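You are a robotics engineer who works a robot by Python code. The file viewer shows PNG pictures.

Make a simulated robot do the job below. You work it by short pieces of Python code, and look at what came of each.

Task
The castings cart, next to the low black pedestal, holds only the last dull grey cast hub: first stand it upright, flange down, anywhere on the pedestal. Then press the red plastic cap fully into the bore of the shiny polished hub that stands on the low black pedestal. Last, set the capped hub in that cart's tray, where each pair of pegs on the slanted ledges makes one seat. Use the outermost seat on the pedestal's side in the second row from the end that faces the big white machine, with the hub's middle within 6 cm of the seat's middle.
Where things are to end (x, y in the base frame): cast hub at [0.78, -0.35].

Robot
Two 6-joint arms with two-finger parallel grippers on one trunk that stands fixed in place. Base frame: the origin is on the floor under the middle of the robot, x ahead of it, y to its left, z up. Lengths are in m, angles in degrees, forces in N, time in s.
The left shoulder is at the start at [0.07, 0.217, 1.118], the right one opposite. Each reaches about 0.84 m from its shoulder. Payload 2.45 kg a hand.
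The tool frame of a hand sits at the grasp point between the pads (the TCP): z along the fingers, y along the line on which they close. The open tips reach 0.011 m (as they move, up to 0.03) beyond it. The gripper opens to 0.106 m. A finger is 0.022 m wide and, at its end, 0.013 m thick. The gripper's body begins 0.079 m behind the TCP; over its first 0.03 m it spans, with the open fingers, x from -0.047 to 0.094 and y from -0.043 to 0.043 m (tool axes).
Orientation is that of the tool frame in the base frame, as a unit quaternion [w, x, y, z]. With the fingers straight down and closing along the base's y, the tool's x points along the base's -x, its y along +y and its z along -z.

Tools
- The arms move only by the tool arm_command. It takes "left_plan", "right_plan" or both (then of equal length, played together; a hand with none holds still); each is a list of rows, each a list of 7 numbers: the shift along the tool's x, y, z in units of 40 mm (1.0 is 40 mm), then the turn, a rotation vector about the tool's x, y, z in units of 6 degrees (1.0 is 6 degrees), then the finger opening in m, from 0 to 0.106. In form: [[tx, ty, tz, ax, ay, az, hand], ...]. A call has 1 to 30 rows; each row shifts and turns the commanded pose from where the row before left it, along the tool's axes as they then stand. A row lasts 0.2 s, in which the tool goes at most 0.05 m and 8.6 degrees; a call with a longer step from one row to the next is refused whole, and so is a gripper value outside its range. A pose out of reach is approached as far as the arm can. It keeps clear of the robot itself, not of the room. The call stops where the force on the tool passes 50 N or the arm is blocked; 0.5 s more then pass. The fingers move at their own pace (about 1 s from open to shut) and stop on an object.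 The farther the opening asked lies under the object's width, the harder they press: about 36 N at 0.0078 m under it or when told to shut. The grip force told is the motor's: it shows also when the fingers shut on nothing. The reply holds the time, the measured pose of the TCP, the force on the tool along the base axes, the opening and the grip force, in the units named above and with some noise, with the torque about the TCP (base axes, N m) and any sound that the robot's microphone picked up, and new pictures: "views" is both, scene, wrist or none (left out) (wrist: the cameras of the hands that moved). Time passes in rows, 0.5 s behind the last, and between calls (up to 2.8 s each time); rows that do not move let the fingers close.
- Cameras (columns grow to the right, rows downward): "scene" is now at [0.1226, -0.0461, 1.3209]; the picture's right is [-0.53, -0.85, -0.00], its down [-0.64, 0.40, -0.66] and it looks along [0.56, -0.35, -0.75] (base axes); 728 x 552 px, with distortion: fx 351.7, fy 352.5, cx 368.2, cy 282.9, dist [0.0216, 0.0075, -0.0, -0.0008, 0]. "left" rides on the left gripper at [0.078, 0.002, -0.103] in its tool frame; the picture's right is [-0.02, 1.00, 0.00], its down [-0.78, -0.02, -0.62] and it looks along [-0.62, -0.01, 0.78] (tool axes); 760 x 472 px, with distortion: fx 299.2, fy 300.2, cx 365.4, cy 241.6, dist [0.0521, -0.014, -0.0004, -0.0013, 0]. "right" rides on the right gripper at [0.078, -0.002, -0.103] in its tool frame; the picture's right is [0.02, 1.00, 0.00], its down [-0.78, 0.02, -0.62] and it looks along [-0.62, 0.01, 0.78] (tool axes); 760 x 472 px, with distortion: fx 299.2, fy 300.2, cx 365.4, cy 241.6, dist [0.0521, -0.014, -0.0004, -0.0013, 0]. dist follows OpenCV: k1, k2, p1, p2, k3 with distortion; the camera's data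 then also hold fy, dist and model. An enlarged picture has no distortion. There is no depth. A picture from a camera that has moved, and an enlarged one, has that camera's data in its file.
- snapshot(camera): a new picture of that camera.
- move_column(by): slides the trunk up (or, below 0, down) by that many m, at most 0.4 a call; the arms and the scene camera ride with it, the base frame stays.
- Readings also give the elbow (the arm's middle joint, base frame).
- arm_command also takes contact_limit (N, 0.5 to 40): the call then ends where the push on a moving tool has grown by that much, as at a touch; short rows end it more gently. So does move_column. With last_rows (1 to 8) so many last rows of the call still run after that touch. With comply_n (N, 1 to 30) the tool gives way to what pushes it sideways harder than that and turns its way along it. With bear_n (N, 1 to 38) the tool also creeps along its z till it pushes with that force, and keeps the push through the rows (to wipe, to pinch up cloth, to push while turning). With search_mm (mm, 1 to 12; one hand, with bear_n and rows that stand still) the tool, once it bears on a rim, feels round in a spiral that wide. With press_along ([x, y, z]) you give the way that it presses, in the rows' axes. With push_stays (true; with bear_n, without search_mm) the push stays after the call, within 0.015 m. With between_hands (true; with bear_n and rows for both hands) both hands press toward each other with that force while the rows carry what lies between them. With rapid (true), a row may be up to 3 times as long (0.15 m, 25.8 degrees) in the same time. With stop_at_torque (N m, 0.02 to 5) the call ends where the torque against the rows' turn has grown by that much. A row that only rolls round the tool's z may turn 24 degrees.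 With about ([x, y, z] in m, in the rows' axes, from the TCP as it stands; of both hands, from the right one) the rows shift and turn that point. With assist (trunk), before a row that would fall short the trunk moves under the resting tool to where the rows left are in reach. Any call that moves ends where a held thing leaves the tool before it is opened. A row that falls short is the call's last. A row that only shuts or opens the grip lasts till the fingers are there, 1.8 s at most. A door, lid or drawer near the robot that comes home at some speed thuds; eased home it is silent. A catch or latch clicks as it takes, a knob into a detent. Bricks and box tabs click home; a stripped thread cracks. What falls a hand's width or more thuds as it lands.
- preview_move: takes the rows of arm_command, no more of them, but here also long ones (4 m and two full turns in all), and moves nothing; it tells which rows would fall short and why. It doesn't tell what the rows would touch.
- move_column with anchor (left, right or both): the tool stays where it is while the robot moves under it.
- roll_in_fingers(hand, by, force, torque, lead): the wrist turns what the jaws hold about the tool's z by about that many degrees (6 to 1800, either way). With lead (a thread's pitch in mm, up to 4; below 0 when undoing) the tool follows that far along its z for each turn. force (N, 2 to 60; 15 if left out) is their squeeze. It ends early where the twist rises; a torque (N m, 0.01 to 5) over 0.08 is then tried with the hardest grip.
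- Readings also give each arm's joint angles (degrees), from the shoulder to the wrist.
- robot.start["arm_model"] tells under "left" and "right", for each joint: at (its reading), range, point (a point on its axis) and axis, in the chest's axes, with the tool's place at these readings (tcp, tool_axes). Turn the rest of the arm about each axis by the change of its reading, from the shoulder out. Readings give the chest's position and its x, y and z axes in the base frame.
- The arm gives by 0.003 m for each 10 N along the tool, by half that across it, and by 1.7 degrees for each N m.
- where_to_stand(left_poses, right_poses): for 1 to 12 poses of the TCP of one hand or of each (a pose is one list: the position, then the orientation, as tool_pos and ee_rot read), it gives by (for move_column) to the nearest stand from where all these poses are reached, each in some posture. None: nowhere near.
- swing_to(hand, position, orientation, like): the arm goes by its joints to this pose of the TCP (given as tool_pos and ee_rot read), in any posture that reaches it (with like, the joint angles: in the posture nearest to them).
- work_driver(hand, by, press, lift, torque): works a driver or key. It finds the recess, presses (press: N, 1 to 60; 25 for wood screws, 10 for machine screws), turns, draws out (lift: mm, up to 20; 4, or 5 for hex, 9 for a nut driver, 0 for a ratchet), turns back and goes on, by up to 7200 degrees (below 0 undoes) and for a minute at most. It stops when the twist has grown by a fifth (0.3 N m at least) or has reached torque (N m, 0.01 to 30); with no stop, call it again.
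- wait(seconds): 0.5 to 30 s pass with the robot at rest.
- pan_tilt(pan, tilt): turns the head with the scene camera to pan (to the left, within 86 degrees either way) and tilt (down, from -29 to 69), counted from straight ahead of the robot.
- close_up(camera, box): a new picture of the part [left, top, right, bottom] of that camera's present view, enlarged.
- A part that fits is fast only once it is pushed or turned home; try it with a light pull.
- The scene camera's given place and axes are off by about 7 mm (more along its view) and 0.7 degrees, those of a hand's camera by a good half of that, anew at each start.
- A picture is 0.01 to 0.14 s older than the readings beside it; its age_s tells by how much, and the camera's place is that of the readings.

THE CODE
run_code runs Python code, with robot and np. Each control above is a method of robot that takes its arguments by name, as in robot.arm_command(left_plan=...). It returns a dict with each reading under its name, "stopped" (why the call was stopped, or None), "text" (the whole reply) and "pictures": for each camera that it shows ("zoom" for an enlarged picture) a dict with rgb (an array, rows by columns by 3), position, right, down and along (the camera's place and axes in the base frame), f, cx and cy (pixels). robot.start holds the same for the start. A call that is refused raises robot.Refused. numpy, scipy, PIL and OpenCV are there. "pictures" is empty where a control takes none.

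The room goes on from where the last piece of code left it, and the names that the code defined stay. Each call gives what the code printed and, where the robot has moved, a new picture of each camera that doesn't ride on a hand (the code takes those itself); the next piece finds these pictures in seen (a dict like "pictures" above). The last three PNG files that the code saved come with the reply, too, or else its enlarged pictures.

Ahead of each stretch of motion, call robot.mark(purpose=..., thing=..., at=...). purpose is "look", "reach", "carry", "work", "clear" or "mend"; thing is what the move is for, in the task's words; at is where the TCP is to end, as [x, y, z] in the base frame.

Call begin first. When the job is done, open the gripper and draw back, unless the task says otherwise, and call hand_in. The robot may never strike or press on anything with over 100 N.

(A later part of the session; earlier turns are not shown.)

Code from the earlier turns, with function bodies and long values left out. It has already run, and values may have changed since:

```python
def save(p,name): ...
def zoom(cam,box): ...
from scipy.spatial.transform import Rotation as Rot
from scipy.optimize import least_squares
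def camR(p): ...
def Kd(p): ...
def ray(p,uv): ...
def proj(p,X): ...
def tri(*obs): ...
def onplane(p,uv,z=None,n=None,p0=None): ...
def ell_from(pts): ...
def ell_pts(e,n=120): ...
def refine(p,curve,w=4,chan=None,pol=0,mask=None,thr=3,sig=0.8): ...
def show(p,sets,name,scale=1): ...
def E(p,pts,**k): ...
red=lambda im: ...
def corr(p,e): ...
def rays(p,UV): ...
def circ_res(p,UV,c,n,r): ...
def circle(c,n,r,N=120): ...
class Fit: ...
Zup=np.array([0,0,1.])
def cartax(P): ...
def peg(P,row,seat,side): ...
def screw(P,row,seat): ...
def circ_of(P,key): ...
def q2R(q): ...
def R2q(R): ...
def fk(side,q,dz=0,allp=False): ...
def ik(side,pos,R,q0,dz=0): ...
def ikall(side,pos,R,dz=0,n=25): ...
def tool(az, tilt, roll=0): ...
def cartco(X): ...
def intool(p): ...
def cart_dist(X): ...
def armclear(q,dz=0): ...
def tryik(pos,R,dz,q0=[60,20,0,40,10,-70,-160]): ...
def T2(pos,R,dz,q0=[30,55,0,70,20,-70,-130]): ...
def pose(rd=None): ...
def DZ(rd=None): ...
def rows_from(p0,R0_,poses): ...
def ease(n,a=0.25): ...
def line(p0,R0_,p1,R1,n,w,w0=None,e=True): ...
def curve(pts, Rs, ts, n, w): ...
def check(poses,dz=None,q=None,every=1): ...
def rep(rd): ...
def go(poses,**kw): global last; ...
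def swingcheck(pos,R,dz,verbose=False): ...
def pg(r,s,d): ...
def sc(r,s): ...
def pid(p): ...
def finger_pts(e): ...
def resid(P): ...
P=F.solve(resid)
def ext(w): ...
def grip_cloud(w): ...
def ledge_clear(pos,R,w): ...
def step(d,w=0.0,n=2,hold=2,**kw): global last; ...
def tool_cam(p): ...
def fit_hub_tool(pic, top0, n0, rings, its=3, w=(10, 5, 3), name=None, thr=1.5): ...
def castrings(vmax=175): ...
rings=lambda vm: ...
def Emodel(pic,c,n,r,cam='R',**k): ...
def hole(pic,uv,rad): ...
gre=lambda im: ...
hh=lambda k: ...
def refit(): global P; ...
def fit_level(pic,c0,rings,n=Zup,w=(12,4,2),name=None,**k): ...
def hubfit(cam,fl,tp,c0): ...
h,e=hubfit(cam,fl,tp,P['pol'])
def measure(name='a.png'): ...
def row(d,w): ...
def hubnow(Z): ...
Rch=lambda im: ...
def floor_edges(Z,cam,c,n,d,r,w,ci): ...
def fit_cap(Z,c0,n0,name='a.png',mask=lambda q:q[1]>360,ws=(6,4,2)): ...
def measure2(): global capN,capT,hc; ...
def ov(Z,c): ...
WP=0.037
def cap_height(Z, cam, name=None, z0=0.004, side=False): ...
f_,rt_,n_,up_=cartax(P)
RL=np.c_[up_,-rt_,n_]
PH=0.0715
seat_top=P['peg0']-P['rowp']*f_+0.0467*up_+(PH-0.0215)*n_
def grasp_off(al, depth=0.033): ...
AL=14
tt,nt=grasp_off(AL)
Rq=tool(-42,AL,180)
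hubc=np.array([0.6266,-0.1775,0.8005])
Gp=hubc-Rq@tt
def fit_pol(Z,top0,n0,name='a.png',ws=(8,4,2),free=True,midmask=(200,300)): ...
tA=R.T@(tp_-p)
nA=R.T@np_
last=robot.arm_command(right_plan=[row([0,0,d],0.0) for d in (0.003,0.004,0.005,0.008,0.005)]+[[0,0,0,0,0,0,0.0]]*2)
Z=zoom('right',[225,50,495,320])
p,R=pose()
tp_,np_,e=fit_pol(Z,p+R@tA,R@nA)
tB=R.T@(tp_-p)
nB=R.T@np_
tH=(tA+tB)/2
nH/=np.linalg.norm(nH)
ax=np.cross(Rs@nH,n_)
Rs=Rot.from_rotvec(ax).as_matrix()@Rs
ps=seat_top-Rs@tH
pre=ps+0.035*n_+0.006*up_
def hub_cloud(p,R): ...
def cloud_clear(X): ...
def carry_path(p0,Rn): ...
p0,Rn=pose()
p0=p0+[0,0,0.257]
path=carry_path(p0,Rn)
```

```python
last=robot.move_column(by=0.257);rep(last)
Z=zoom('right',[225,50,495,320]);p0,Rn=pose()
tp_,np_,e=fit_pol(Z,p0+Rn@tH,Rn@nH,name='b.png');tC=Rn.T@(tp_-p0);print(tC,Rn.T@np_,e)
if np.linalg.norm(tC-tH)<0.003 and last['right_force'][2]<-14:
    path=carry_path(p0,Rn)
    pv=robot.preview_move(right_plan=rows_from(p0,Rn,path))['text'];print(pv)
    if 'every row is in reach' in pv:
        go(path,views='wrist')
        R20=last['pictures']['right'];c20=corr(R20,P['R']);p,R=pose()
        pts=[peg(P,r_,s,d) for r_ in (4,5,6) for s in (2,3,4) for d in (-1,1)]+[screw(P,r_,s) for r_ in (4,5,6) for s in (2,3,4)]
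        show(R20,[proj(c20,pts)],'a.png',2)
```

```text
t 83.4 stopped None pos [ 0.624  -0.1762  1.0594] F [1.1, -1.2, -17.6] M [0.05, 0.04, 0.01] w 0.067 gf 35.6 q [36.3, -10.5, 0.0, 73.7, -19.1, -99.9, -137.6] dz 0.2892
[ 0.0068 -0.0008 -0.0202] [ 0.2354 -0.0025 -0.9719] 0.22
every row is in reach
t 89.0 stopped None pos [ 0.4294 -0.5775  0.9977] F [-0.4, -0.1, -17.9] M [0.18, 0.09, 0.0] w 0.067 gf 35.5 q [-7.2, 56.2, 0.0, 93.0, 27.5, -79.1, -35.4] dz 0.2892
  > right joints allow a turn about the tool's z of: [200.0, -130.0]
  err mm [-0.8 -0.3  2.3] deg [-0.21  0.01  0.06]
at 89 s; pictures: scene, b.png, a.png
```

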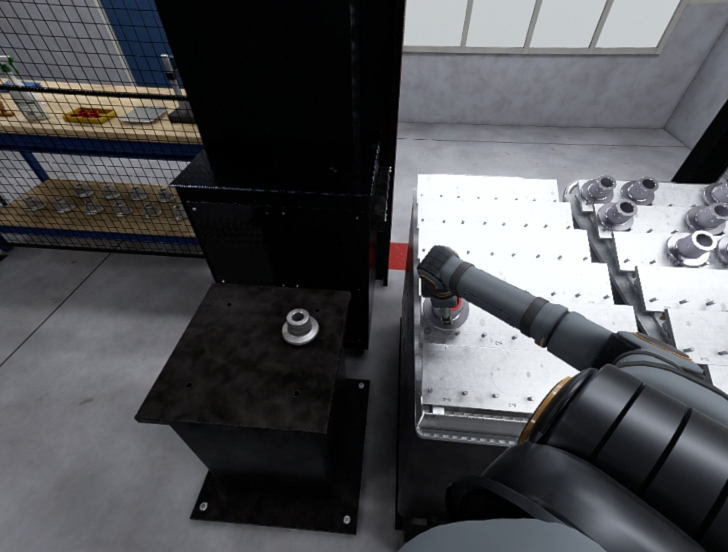

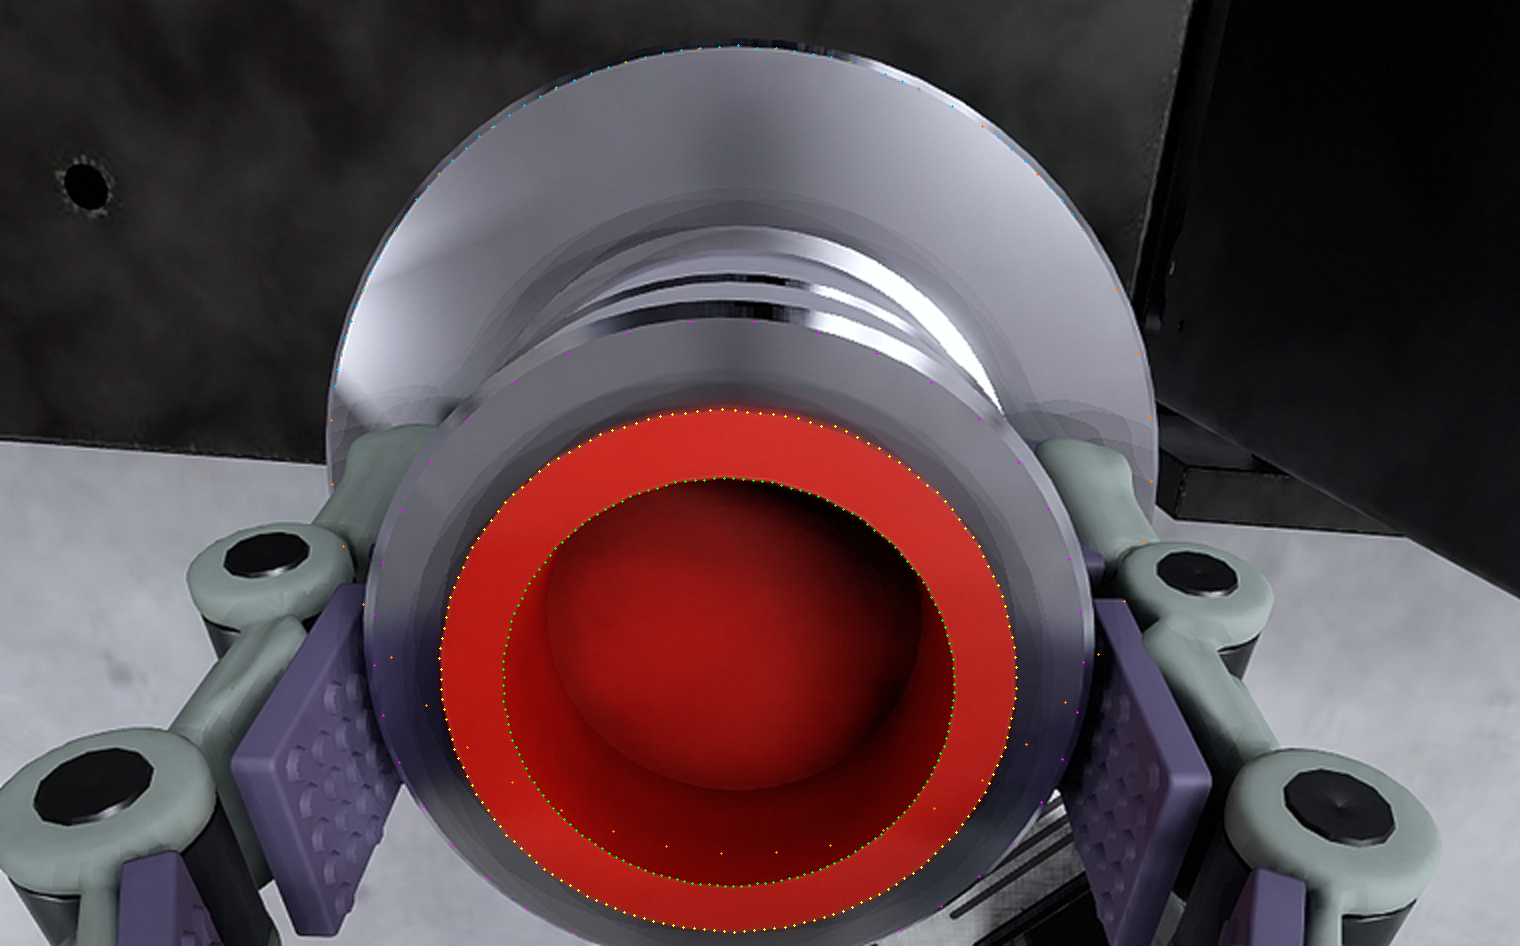

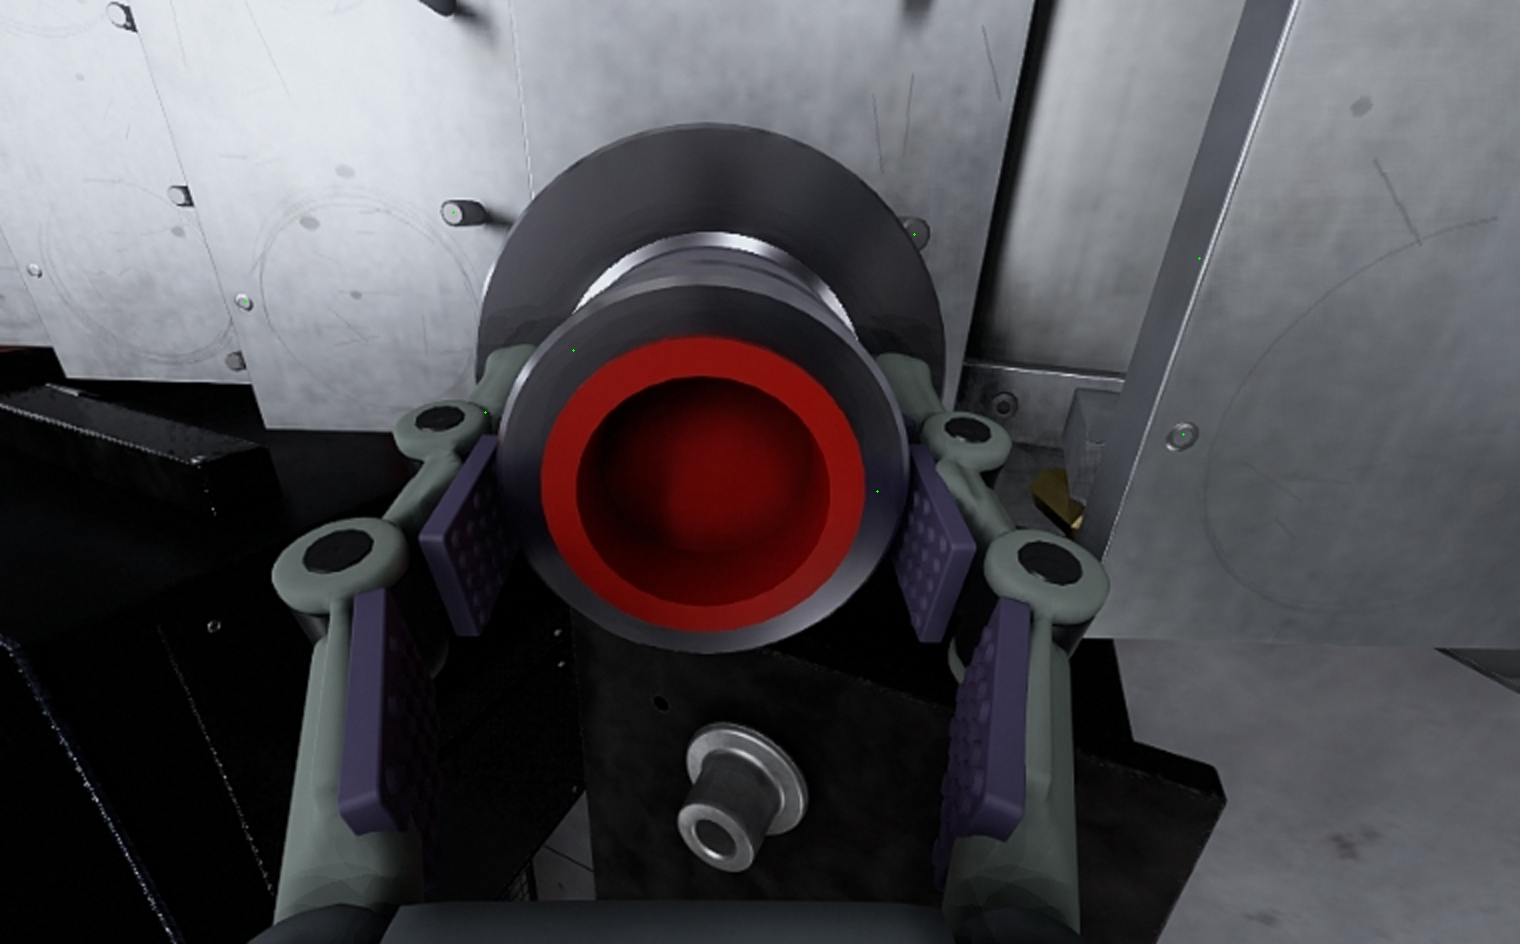

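```python
Z=zoom('right',[225,50,495,320]);p,R=pose()
tp_,np_,e=fit_pol(Z,p+R@tH,R@nH,name='b.png');print(R.T@(tp_-p),R.T@np_,e)
print('top minus seat (up,left,n) mm',(tp_-seat_top)@RL*1000,'axis',np_@RL,'bottom',(tp_-PH*np_-(seat_top-PH*n_))@RL*1000)
u=proj(corr(seen['scene'],P['S']),seat_top)[0]
ZS=zoom('scene',[int(u[0]-55),int(u[1]-35),int(u[0]+55),int(u[1]+55)]);save(ZS,'a.png')
```

```text
[ 0.0076  0.0011 -0.0211] [ 0.2272 -0.0053 -0.9738] 0.38
top minus seat (up,left,n) mm [ 5.6398 -1.1275 37.0891] axis [0.0057 0.0115 0.9999] bottom [ 5.2323 -1.9485 37.0949]
at 89 s; pictures: b.png, a.png
```

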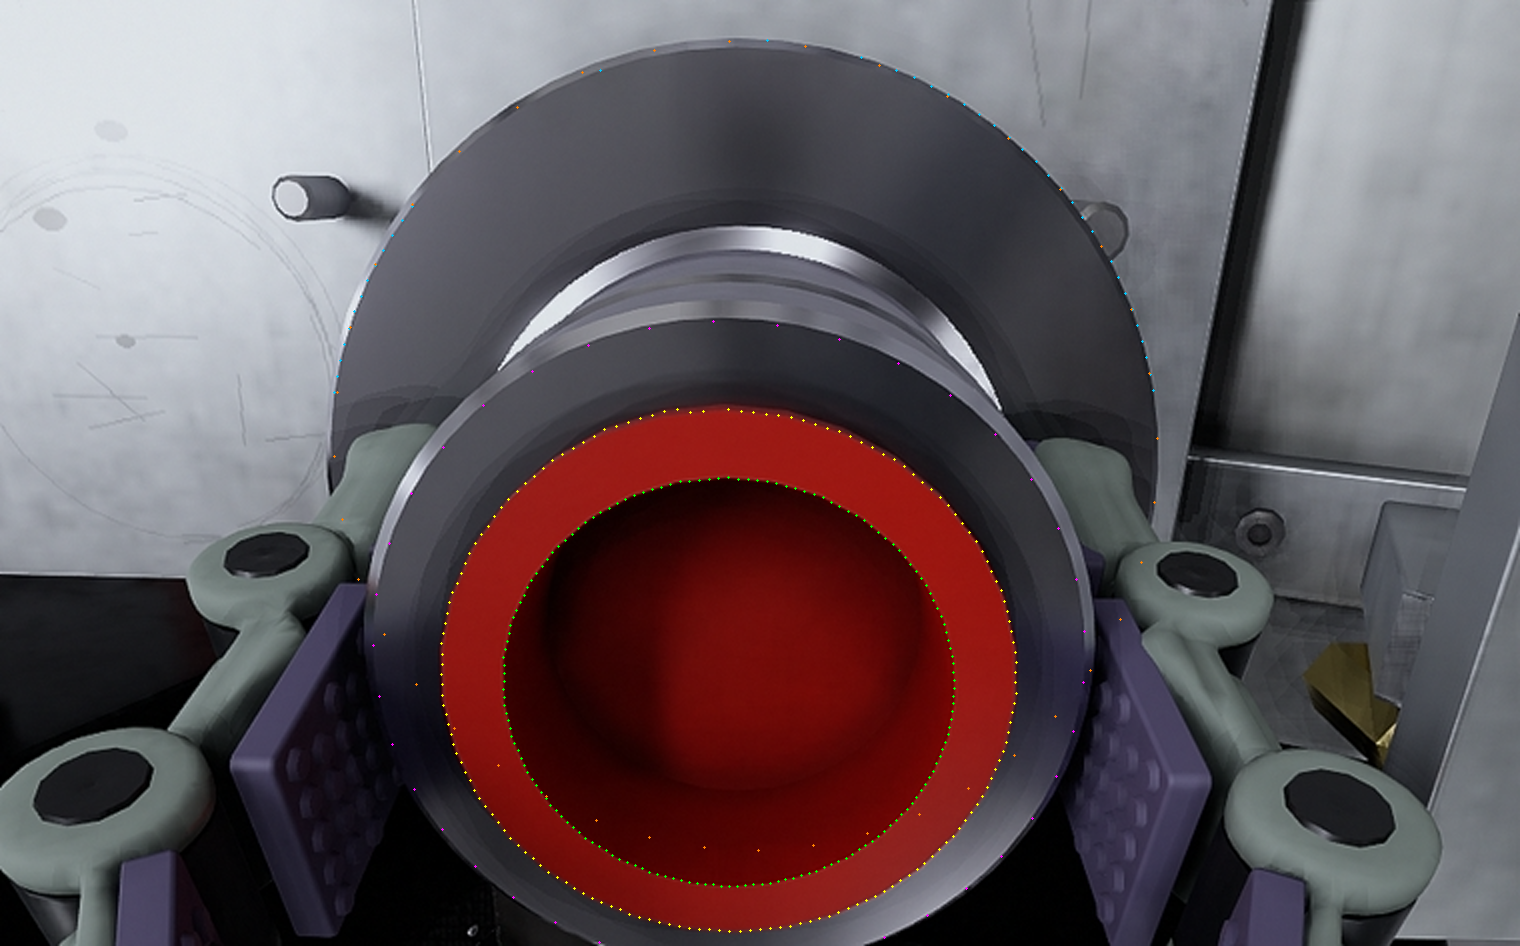

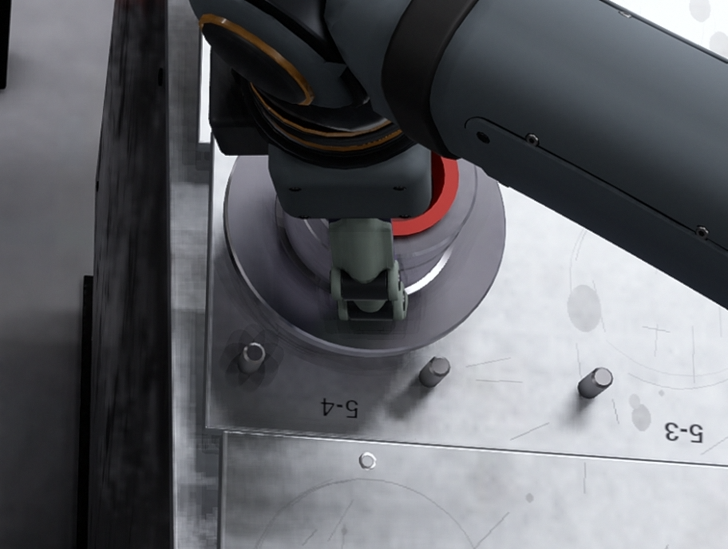

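```python
p,R=pose()
rows=[row(-0.005*n_-0.0004*rt_,0.0)]*4+[row(-0.004*n_-0.0008*up_,0.0)]*3+[row(-0.0025*n_-0.0012*up_,0.0)]*7
last=robot.arm_command(right_plan=rows,contact_limit=14);rep(last)
print('F ledge',np.array(last['right_force'])@RL)
Z=zoom('right',[225,50,495,320]);p,R=pose()
tp_,np_,e=fit_pol(Z,p+R@tH,R@nH,name='b.png');print(R.T@(tp_-p),R.T@np_,e)
print('top minus seat (up,left,n) mm',(tp_-seat_top)@RL*1000,'axis',np_@RL)
ZS=zoom('scene',[int(u[0]-55),int(u[1]-35),int(u[0]+55),int(u[1]+55)]);save(ZS,'a.png')
```

```text
t 92.2 stopped stopped in row 13 (right hand): the force on the tool changed by as much as was asked; the commanded pose now lies on the row's line, as far along as the tool got pos [ 0.4387 -0.5828  0.9618] F [0.7, -1.9, -13.2] M [0.17, 0.16, 0.02] w 0.067 gf 35.6 q [-2.1, 48.0, 0.0, 84.8, 20.4, -76.1, -41.1] dz 0.2898
  > right joints allow a turn about the tool's z of: [210.0, -130.0]
  > stopped in row 13 (right hand): the force on the tool changed by as much as was asked; the commanded pose now lies on the row's line, as far along as the tool got
F ledge [ -3.9287  -0.8492 -12.7352]
[ 0.0078 -0.0006 -0.0197] [ 0.2363  0.0008 -0.9717] 0.24
top minus seat (up,left,n) mm [ 1.4439  1.271  -1.0903] axis [0.0004 0.0039 1.    ]
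at 92 s; pictures: scene, b.png, a.png
```

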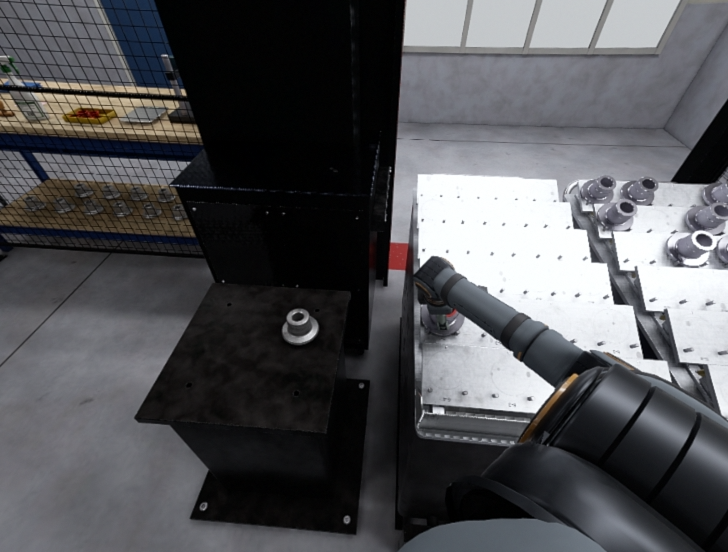

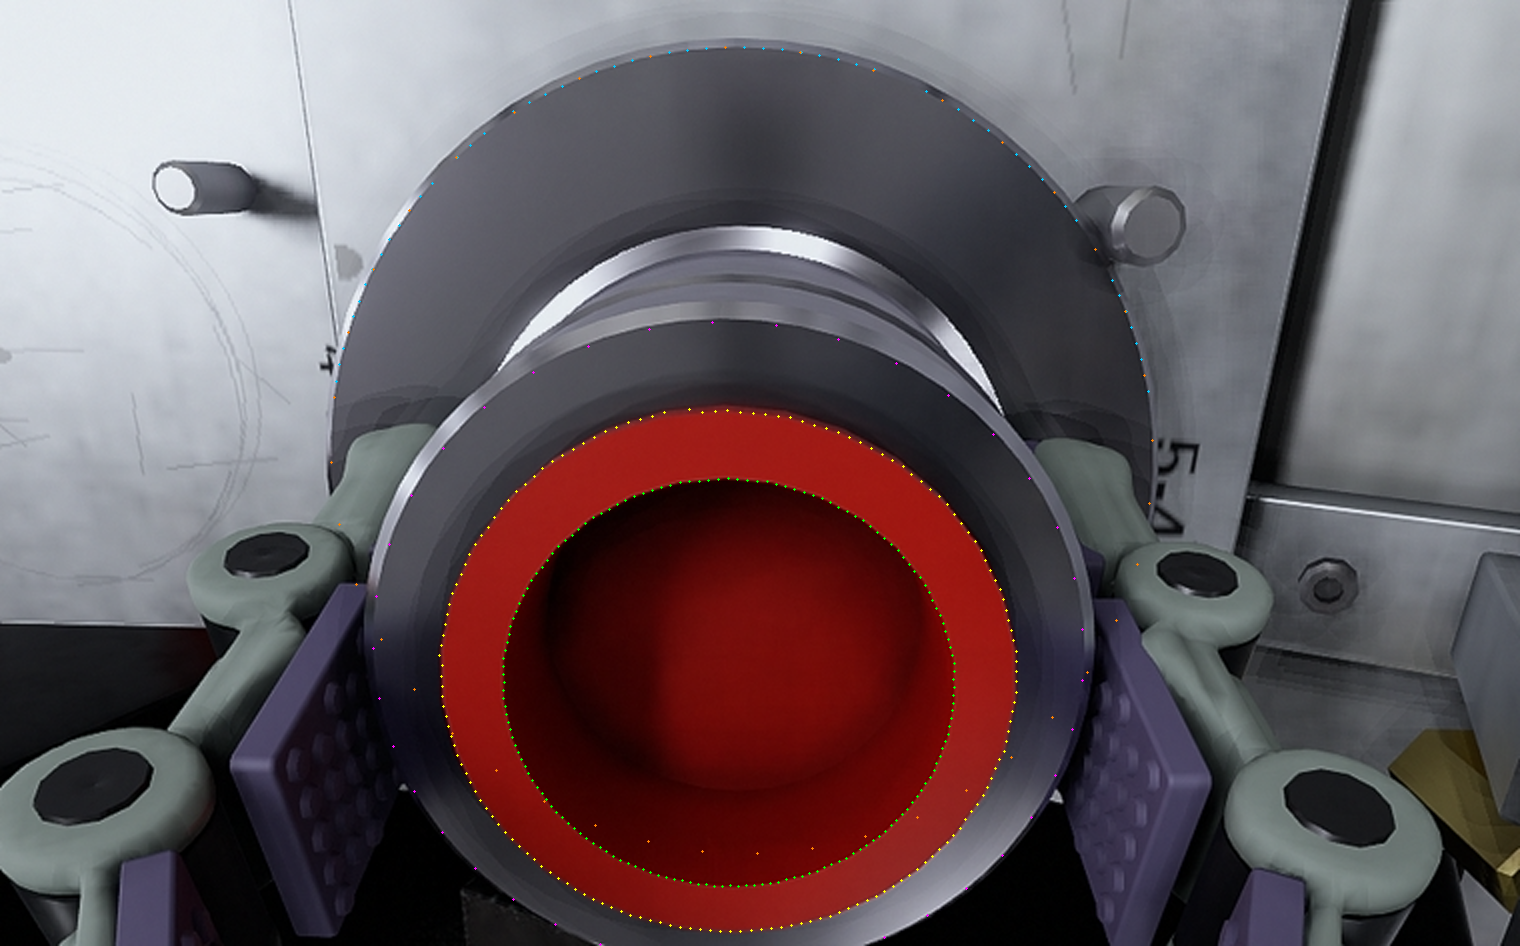

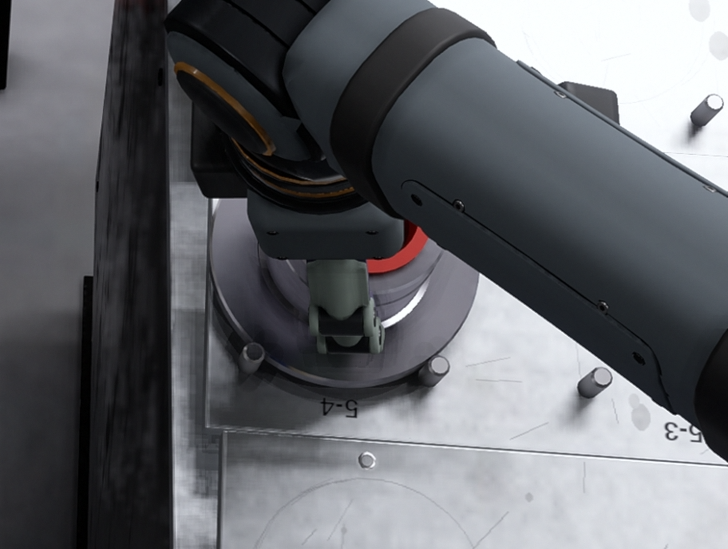

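```python
p0,Rn=pose();R=Rn
back=p0+0.10*n_-0.09*rt_+0.03*up_
path=curve([p0,p0+0.055*n_,back],[Rn,Rn],[0,1],9,lambda t:0.088 if t<0.55 else 0.106)
check(path,every=2);print([round(float(ledge_clear(p,R_,w)[0]),3) for p,R_,w in path])
robot.mark(purpose='clear',thing='capped polished hub',at=[float(x) for x in back])
last=robot.arm_command(right_plan=[row(-0.0015*up_-0.001*n_+0.0007*rt_,0.0),[0,0,0,0,0,0,0.088]]);rep(last)
p0,Rn=pose()
if np.linalg.norm(last['right_force'])<5:
    path=curve([p0,p0+0.055*n_,back],[Rn,Rn],[0,1],9,lambda t:0.088 if t<0.55 else 0.106)
    go(path,views='wrist');save(last['pictures']['right'],'b.png')
    ZS=zoom('scene',[int(u[0]-55),int(u[1]-40),int(u[0]+55),int(u[1]+50)]);save(ZS,'a.png')
```

```text
0 [ 0.435 -0.582  0.968] [ -2  48  85  21 -76 -41] e0 [0.247 0.161 0.077]
2 [ 0.423 -0.57   1.004] [ -8  57  95  28 -80 -34] e0 [0.277 0.197 0.114]
4 [ 0.437 -0.546  1.039] [ -4  56  99  28 -88 -34] e0 [0.272 0.233 0.149]
6 [ 0.471 -0.521  1.058] [  7  45  97  18 -96 -41] e0 [0.237 0.237 0.171]
8 [ 0.492 -0.508  1.065] [ 12  39  95  12 -98 -45] e0 [0.223 0.233 0.183]
[0.021, 0.026, 0.033, 0.044, 0.058, 0.069, 0.081, 0.09, 0.093]
t 94.2 stopped None pos [ 0.4387 -0.583   0.9602] F [0.4, -0.8, -0.6] M [-0.05, 0.01, 0.01] w 0.088 gf 0.0 q [-1.5, 47.3, 0.0, 83.6, 20.0, -75.6, -41.9] dz 0.2896
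  > right joints allow a turn about the tool's z of: [210.0, -130.0]
t 96.5 stopped None pos [ 0.4914 -0.5096  1.0648] F [-0.3, 0.3, 0.6] M [-0.04, 0.01, -0.01] w 0.106 gf 0.0 q [11.6, 40.3, 0.0, 95.4, 12.9, -98.4, -44.4] dz 0.2896
  > right joints allow a turn about the tool's z of: [210.0, -120.0]
  err mm [-0.2 -1.2 -0.3] deg [-0.06 -0.14  0.03]
at 96 s; pictures: scene, b.png, a.png
```

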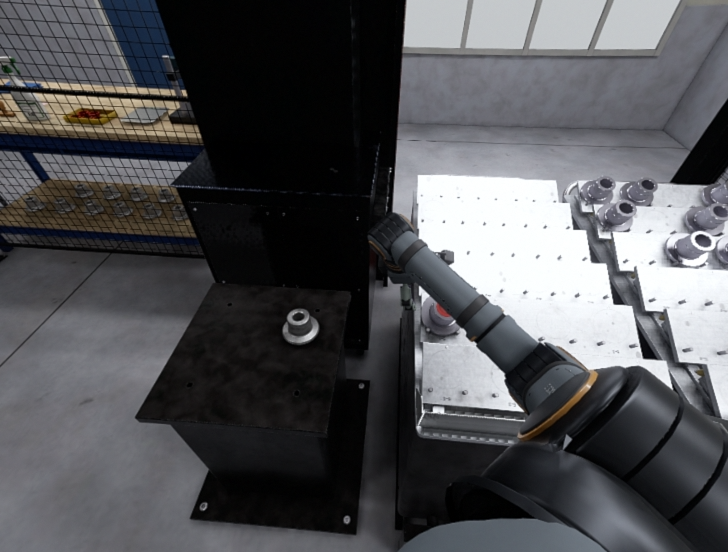

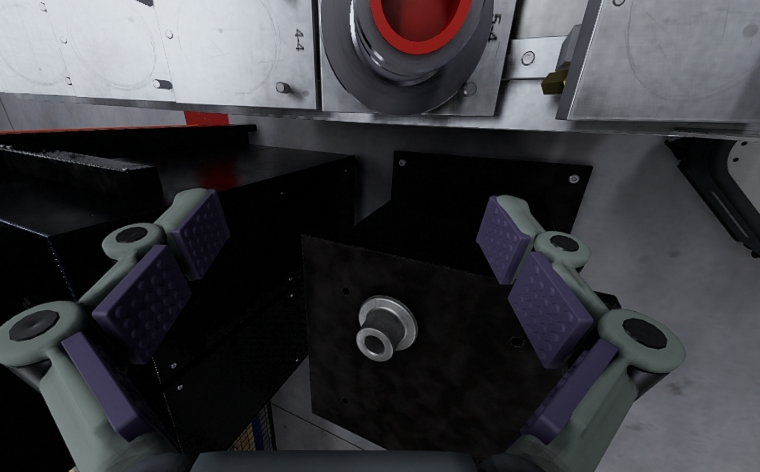

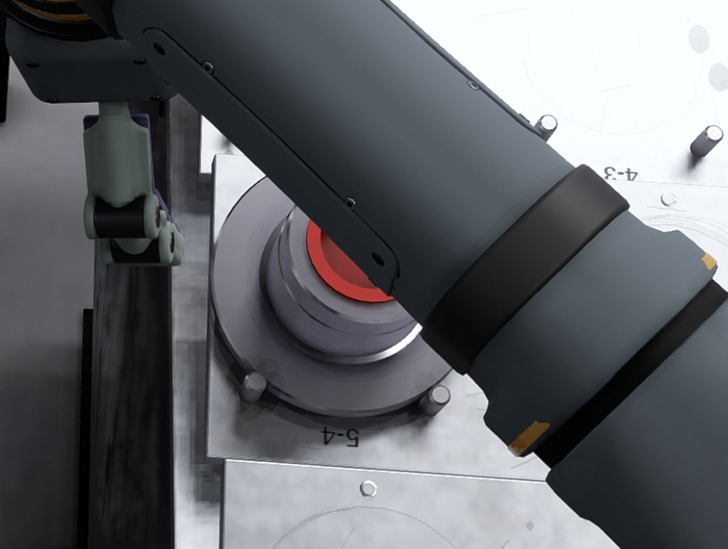

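```python
Z=zoom('right',[300,0,520,135]);cam=corr(Z,P['R'])
show(Z,[proj(cam,circle(seat_top+0.0023*n_,n_,P['cap_ro'],60)),proj(cam,circle(seat_top,n_,h[4],60)),proj(cam,circle(seat_top-0.0553*n_,n_,h[3],60))],'a.png',2)
ZS=zoom('scene',[255,290,345,360]);cs=corr(ZS,P['S']);ct=np.array([0.78,-0.35,P['zp']+0.0735])
show(ZS,[proj(cs,circle(ct,Zup,P['cast_rto'],40)),proj(cs,circle(ct-P['cast_h']*Zup,Zup,P['cast_rfl'],40))],'b.png')
```

```text
at 96 s; pictures: a.png, b.png
```

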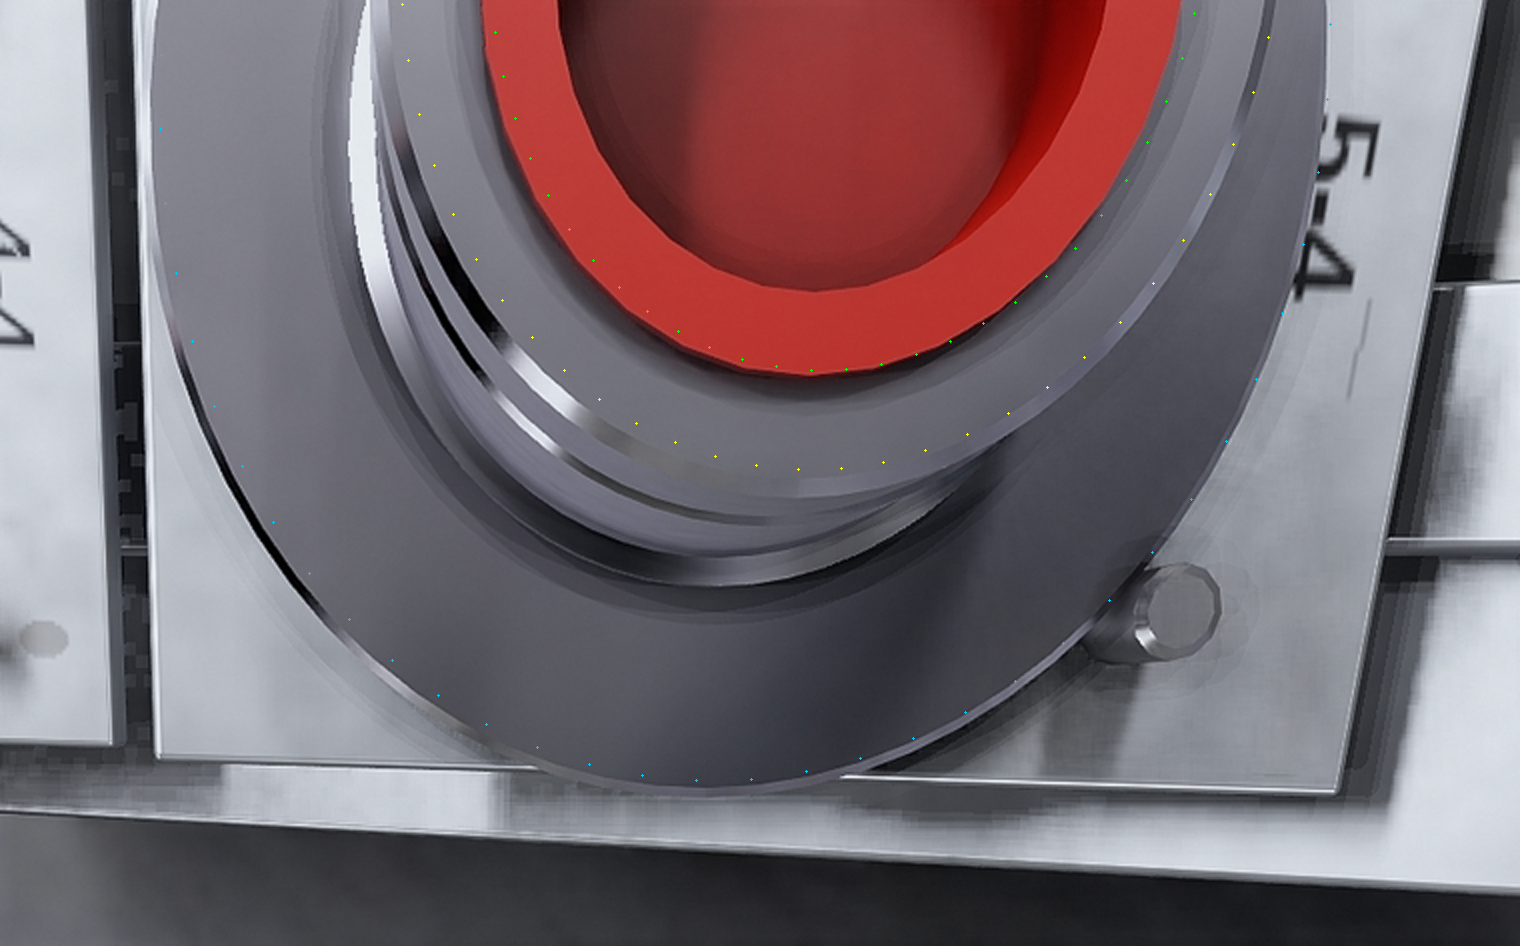

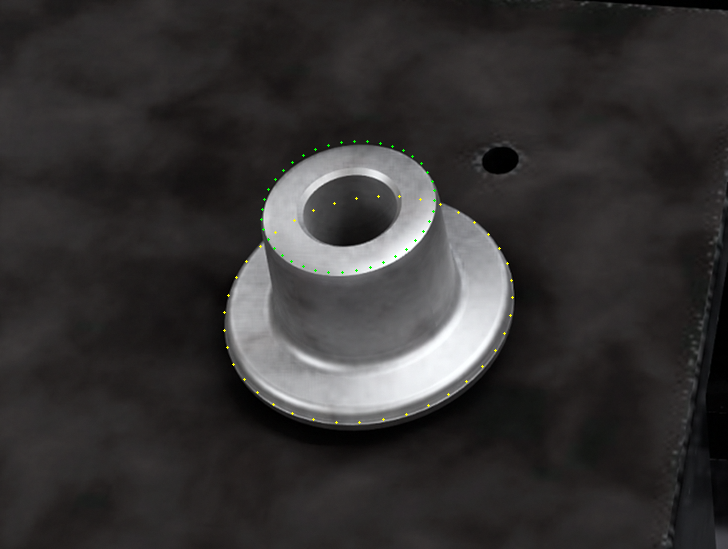

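Request:
hand_in()

```text
Handed in.
```

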